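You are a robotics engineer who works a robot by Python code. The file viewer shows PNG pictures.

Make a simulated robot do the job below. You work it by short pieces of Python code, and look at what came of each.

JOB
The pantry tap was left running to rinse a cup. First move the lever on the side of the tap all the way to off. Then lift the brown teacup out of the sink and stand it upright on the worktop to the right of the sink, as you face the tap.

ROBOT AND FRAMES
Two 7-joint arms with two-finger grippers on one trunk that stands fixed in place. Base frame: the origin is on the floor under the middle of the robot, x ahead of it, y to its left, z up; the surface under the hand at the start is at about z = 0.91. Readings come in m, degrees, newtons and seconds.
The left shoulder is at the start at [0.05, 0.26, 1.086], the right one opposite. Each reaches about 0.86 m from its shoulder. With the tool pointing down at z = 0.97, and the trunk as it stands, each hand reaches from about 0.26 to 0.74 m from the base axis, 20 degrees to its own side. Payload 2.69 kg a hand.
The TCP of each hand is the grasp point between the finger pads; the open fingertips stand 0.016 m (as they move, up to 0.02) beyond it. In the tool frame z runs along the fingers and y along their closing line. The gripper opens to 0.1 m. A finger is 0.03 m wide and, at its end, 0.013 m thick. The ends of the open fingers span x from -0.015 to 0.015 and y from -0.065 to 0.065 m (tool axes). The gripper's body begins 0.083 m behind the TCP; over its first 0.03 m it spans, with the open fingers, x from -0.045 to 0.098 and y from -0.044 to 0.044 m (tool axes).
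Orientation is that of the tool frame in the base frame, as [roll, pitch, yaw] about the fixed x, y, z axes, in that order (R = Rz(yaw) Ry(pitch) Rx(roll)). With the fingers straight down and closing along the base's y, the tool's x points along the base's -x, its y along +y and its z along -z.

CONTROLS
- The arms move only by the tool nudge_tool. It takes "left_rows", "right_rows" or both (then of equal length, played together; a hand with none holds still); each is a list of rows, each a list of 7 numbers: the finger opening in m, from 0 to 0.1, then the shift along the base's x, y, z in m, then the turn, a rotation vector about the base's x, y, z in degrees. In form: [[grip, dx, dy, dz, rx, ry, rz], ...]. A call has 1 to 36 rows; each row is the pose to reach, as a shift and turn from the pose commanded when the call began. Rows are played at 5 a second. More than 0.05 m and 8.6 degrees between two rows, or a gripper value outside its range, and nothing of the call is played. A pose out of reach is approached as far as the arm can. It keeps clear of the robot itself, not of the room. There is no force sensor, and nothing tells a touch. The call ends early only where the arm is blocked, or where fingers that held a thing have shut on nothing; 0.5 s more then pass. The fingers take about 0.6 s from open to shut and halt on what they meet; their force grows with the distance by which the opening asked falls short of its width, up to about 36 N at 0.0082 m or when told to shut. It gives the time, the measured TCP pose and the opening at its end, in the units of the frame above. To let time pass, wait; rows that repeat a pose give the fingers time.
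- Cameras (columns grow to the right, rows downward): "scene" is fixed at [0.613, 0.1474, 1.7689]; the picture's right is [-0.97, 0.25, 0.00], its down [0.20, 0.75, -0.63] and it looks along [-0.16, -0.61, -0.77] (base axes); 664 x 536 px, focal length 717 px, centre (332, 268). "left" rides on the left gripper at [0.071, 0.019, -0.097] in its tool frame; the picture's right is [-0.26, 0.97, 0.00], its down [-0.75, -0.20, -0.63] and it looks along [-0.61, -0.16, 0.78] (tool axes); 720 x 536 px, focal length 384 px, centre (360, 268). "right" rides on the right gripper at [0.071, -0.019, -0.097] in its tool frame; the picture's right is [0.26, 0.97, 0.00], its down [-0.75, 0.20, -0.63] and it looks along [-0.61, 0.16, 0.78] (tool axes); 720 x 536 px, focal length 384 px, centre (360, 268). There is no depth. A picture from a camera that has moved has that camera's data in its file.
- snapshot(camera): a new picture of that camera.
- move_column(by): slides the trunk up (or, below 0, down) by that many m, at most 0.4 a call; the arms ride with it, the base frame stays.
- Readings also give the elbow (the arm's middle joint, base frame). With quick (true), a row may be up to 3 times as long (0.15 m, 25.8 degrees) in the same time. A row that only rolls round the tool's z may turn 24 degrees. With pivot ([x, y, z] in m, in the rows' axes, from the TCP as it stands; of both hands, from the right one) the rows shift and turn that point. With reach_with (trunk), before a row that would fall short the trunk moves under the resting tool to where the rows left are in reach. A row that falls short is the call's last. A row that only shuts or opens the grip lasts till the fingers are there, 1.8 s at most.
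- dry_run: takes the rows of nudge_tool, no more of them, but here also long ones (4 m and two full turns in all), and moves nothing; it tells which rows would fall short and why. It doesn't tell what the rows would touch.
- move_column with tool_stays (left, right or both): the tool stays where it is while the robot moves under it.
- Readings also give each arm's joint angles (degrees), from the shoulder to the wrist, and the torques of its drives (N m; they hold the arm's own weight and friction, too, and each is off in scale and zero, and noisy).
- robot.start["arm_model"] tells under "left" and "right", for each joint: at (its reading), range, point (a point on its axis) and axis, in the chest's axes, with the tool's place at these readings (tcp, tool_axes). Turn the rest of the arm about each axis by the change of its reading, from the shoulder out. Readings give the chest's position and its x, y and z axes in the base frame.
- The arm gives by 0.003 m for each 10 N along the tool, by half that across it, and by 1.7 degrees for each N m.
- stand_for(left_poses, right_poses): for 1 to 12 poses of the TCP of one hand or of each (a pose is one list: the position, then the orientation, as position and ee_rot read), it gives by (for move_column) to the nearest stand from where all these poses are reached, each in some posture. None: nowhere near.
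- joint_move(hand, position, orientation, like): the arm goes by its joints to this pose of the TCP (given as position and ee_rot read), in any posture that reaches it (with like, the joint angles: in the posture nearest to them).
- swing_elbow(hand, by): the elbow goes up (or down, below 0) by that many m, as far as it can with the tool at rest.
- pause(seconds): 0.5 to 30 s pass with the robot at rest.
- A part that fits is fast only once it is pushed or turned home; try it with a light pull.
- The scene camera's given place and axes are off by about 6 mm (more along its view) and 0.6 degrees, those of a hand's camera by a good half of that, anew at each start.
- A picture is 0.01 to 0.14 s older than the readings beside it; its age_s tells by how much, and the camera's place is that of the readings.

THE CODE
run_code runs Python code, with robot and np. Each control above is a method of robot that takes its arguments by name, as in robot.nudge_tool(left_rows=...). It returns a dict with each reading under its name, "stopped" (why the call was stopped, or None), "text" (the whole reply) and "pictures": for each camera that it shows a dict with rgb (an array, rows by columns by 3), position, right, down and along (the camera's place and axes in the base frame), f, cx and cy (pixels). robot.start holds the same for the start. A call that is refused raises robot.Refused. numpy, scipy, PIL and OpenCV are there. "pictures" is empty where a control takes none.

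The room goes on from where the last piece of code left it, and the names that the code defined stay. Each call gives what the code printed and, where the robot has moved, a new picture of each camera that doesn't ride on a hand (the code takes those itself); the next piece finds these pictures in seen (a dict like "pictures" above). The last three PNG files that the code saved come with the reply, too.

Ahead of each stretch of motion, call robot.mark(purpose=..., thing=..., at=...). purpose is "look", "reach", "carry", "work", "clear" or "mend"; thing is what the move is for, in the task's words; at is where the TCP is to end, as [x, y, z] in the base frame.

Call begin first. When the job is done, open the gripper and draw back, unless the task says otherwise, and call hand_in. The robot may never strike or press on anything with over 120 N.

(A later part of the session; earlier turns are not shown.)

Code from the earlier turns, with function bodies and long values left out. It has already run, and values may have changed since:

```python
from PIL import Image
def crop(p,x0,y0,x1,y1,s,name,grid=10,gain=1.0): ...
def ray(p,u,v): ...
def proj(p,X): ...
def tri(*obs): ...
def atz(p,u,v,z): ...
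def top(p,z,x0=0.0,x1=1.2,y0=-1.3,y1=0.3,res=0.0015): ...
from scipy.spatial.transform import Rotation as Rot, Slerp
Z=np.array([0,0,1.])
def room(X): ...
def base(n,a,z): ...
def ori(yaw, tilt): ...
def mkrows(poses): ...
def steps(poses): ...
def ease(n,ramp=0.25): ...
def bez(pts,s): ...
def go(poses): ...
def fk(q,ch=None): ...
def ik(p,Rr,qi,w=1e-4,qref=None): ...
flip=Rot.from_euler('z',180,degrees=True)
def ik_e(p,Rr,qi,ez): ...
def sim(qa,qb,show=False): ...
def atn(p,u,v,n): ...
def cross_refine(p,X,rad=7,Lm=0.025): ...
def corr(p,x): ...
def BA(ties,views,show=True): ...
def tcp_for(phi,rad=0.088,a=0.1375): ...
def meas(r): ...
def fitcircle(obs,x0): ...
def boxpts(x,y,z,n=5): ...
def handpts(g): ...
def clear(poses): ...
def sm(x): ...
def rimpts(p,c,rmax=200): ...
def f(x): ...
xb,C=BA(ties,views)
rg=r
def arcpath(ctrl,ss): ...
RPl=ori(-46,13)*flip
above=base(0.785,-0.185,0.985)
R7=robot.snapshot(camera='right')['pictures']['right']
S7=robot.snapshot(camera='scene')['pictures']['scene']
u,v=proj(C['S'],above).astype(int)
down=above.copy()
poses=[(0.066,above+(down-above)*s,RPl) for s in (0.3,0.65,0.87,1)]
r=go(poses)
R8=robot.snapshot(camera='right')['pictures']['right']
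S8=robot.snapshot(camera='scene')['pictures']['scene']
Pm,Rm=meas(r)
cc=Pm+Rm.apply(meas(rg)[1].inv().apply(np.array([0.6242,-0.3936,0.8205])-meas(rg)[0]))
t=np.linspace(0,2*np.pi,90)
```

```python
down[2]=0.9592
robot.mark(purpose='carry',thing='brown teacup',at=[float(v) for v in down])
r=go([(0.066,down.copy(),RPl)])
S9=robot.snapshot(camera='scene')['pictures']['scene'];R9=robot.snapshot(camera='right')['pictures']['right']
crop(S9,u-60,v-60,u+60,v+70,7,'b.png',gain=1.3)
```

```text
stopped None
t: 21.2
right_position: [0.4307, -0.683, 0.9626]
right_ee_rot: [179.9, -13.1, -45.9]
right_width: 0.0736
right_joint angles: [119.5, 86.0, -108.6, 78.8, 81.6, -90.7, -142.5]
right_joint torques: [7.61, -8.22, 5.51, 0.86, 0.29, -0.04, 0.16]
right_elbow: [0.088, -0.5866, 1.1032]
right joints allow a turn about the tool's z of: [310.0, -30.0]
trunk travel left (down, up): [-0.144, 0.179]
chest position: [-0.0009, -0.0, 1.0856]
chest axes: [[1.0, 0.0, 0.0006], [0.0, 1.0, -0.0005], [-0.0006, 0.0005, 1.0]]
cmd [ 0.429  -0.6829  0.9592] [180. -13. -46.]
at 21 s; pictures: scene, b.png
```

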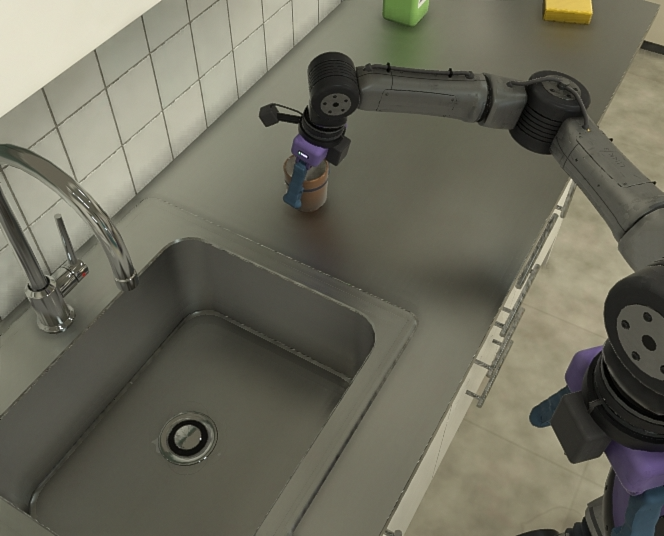

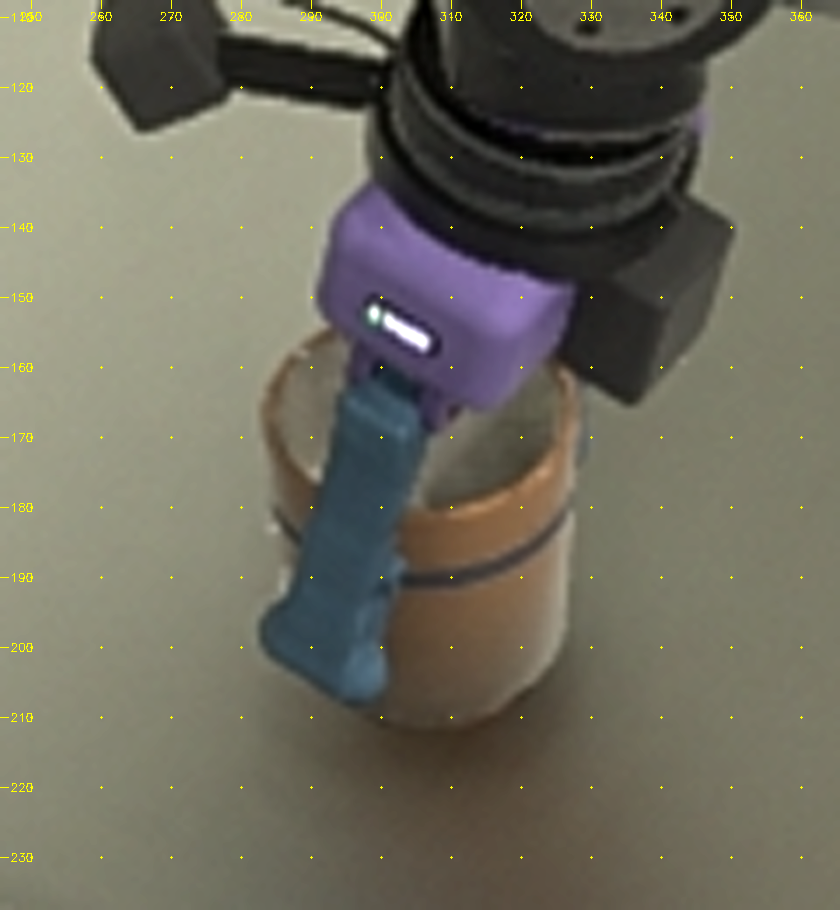

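```python
rel=down+np.array([0.001,0,0.003])
end=base(0.72,-0.185,1.11);RE=ori(-46,24)*flip
sl=Slerp([0,1],Rot.concatenate([RPl,RE]))
poses=[(0.082,rel,RPl),(0.1,rel,RPl)]+[(0.1,bez([rel,rel-RPl.apply([0,0,0.09]),end],s),sl(float(sm((s-0.2)/0.8)))) for s in ease(8,0.35)]
d=robot.dry_run(right_rows=mkrows(poses));print(d['text'],steps(poses))
if 'every row' in d['text']:
    robot.mark(purpose='clear',thing='brown teacup',at=[float(x) for x in end])
    r=go(poses)
    SF=robot.snapshot(camera='scene')['pictures']['scene'];RF=robot.snapshot(camera='right')['pictures']['right']
    crop(SF,u-60,v-60,u+60,v+70,7,'b.png',gain=1.3);crop(SF,20,190,160,330,7,'c.png',gain=1.3);Image.fromarray(RF['rgb']).save('a.png')
```

```text
every row is in reach (np.float64(0.03159577918587715), np.float64(3.879290019780623))
stopped None
t: 23.8
right_position: [0.3815, -0.6368, 1.109]
right_ee_rot: [180.0, -24.0, -45.9]
right_width: 0.0998
right_joint angles: [129.9, 88.9, -92.3, 94.7, 74.0, -111.2, -137.0]
right_joint torques: [7.55, -11.14, 6.01, 0.17, -0.27, 0.19, 0.05]
right_elbow: [0.0726, -0.5911, 1.102]
right joints allow a turn about the tool's z of: [300.0, -30.0]
trunk travel left (down, up): [-0.144, 0.179]
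chest position: [-0.0005, -0.0004, 1.0854]
chest axes: [[1.0, 0.0, 0.0], [0.0, 1.0, 0.0], [0.0, 0.0, 1.0]]
cmd [ 0.3828 -0.6373  1.11  ] [180. -24. -46.]
at 24 s; pictures: scene, b.png, c.png, a.png
```

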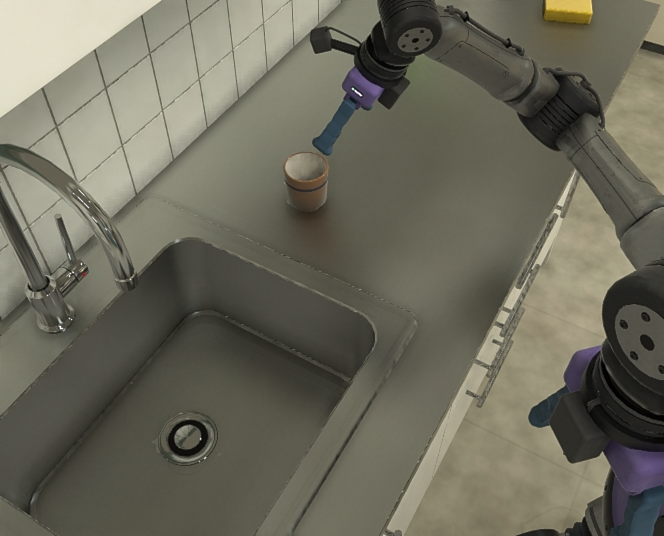

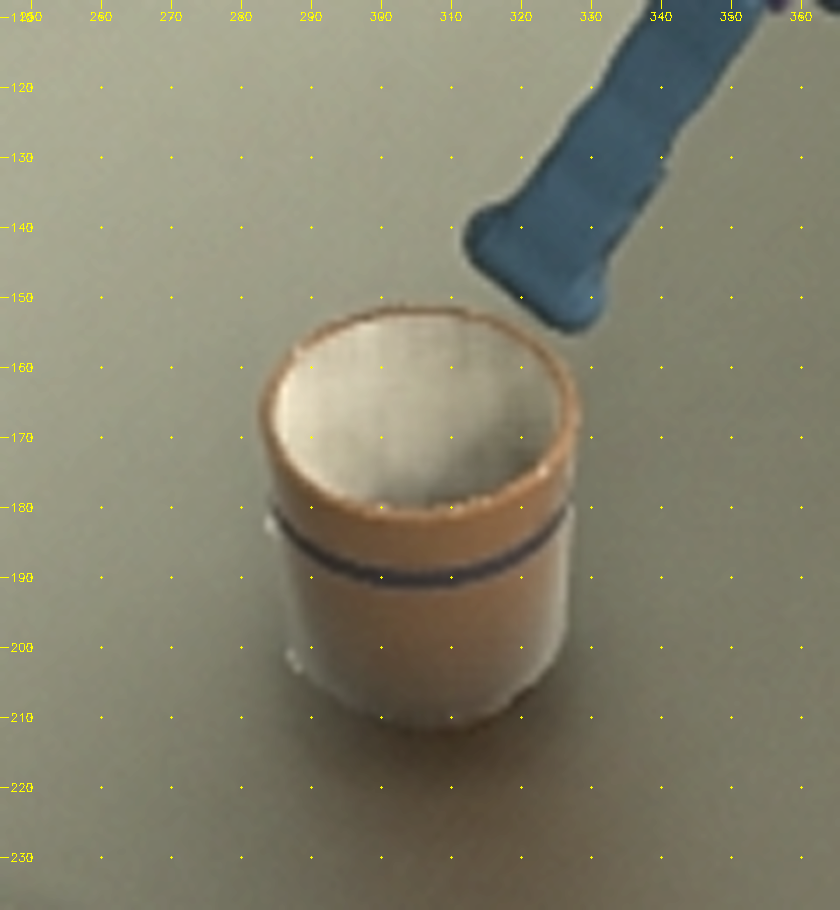

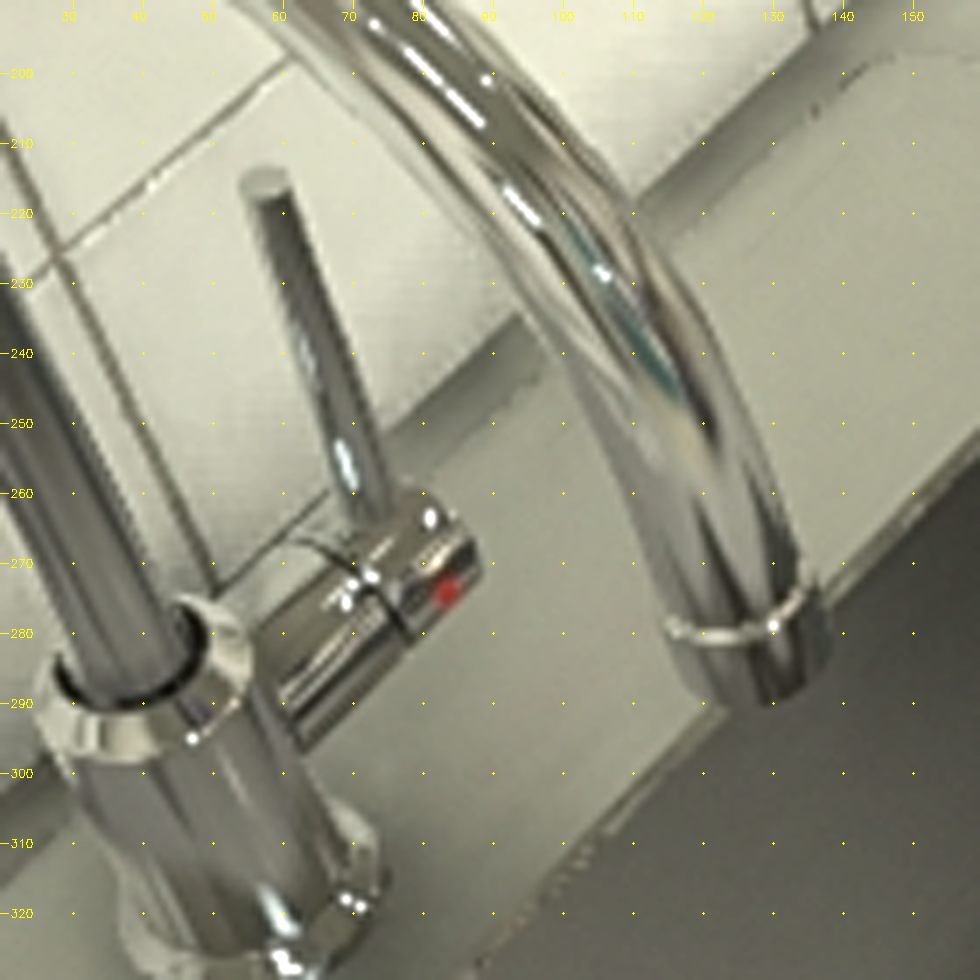

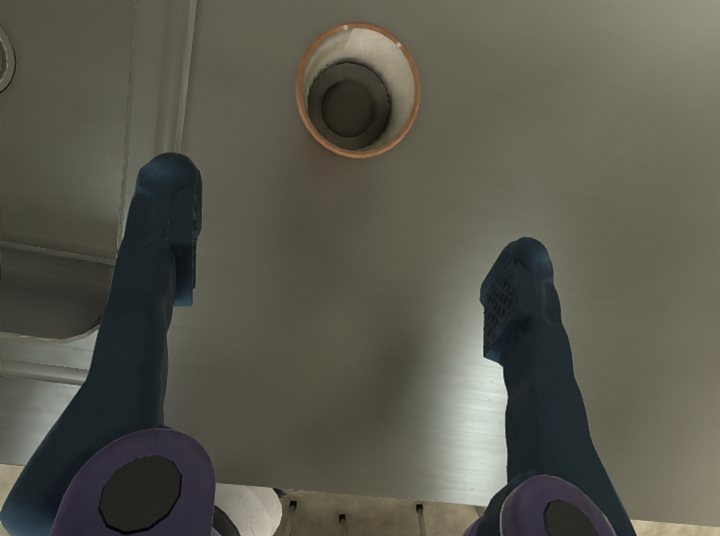

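Request:
hand_in()

```text
Handed in.
```

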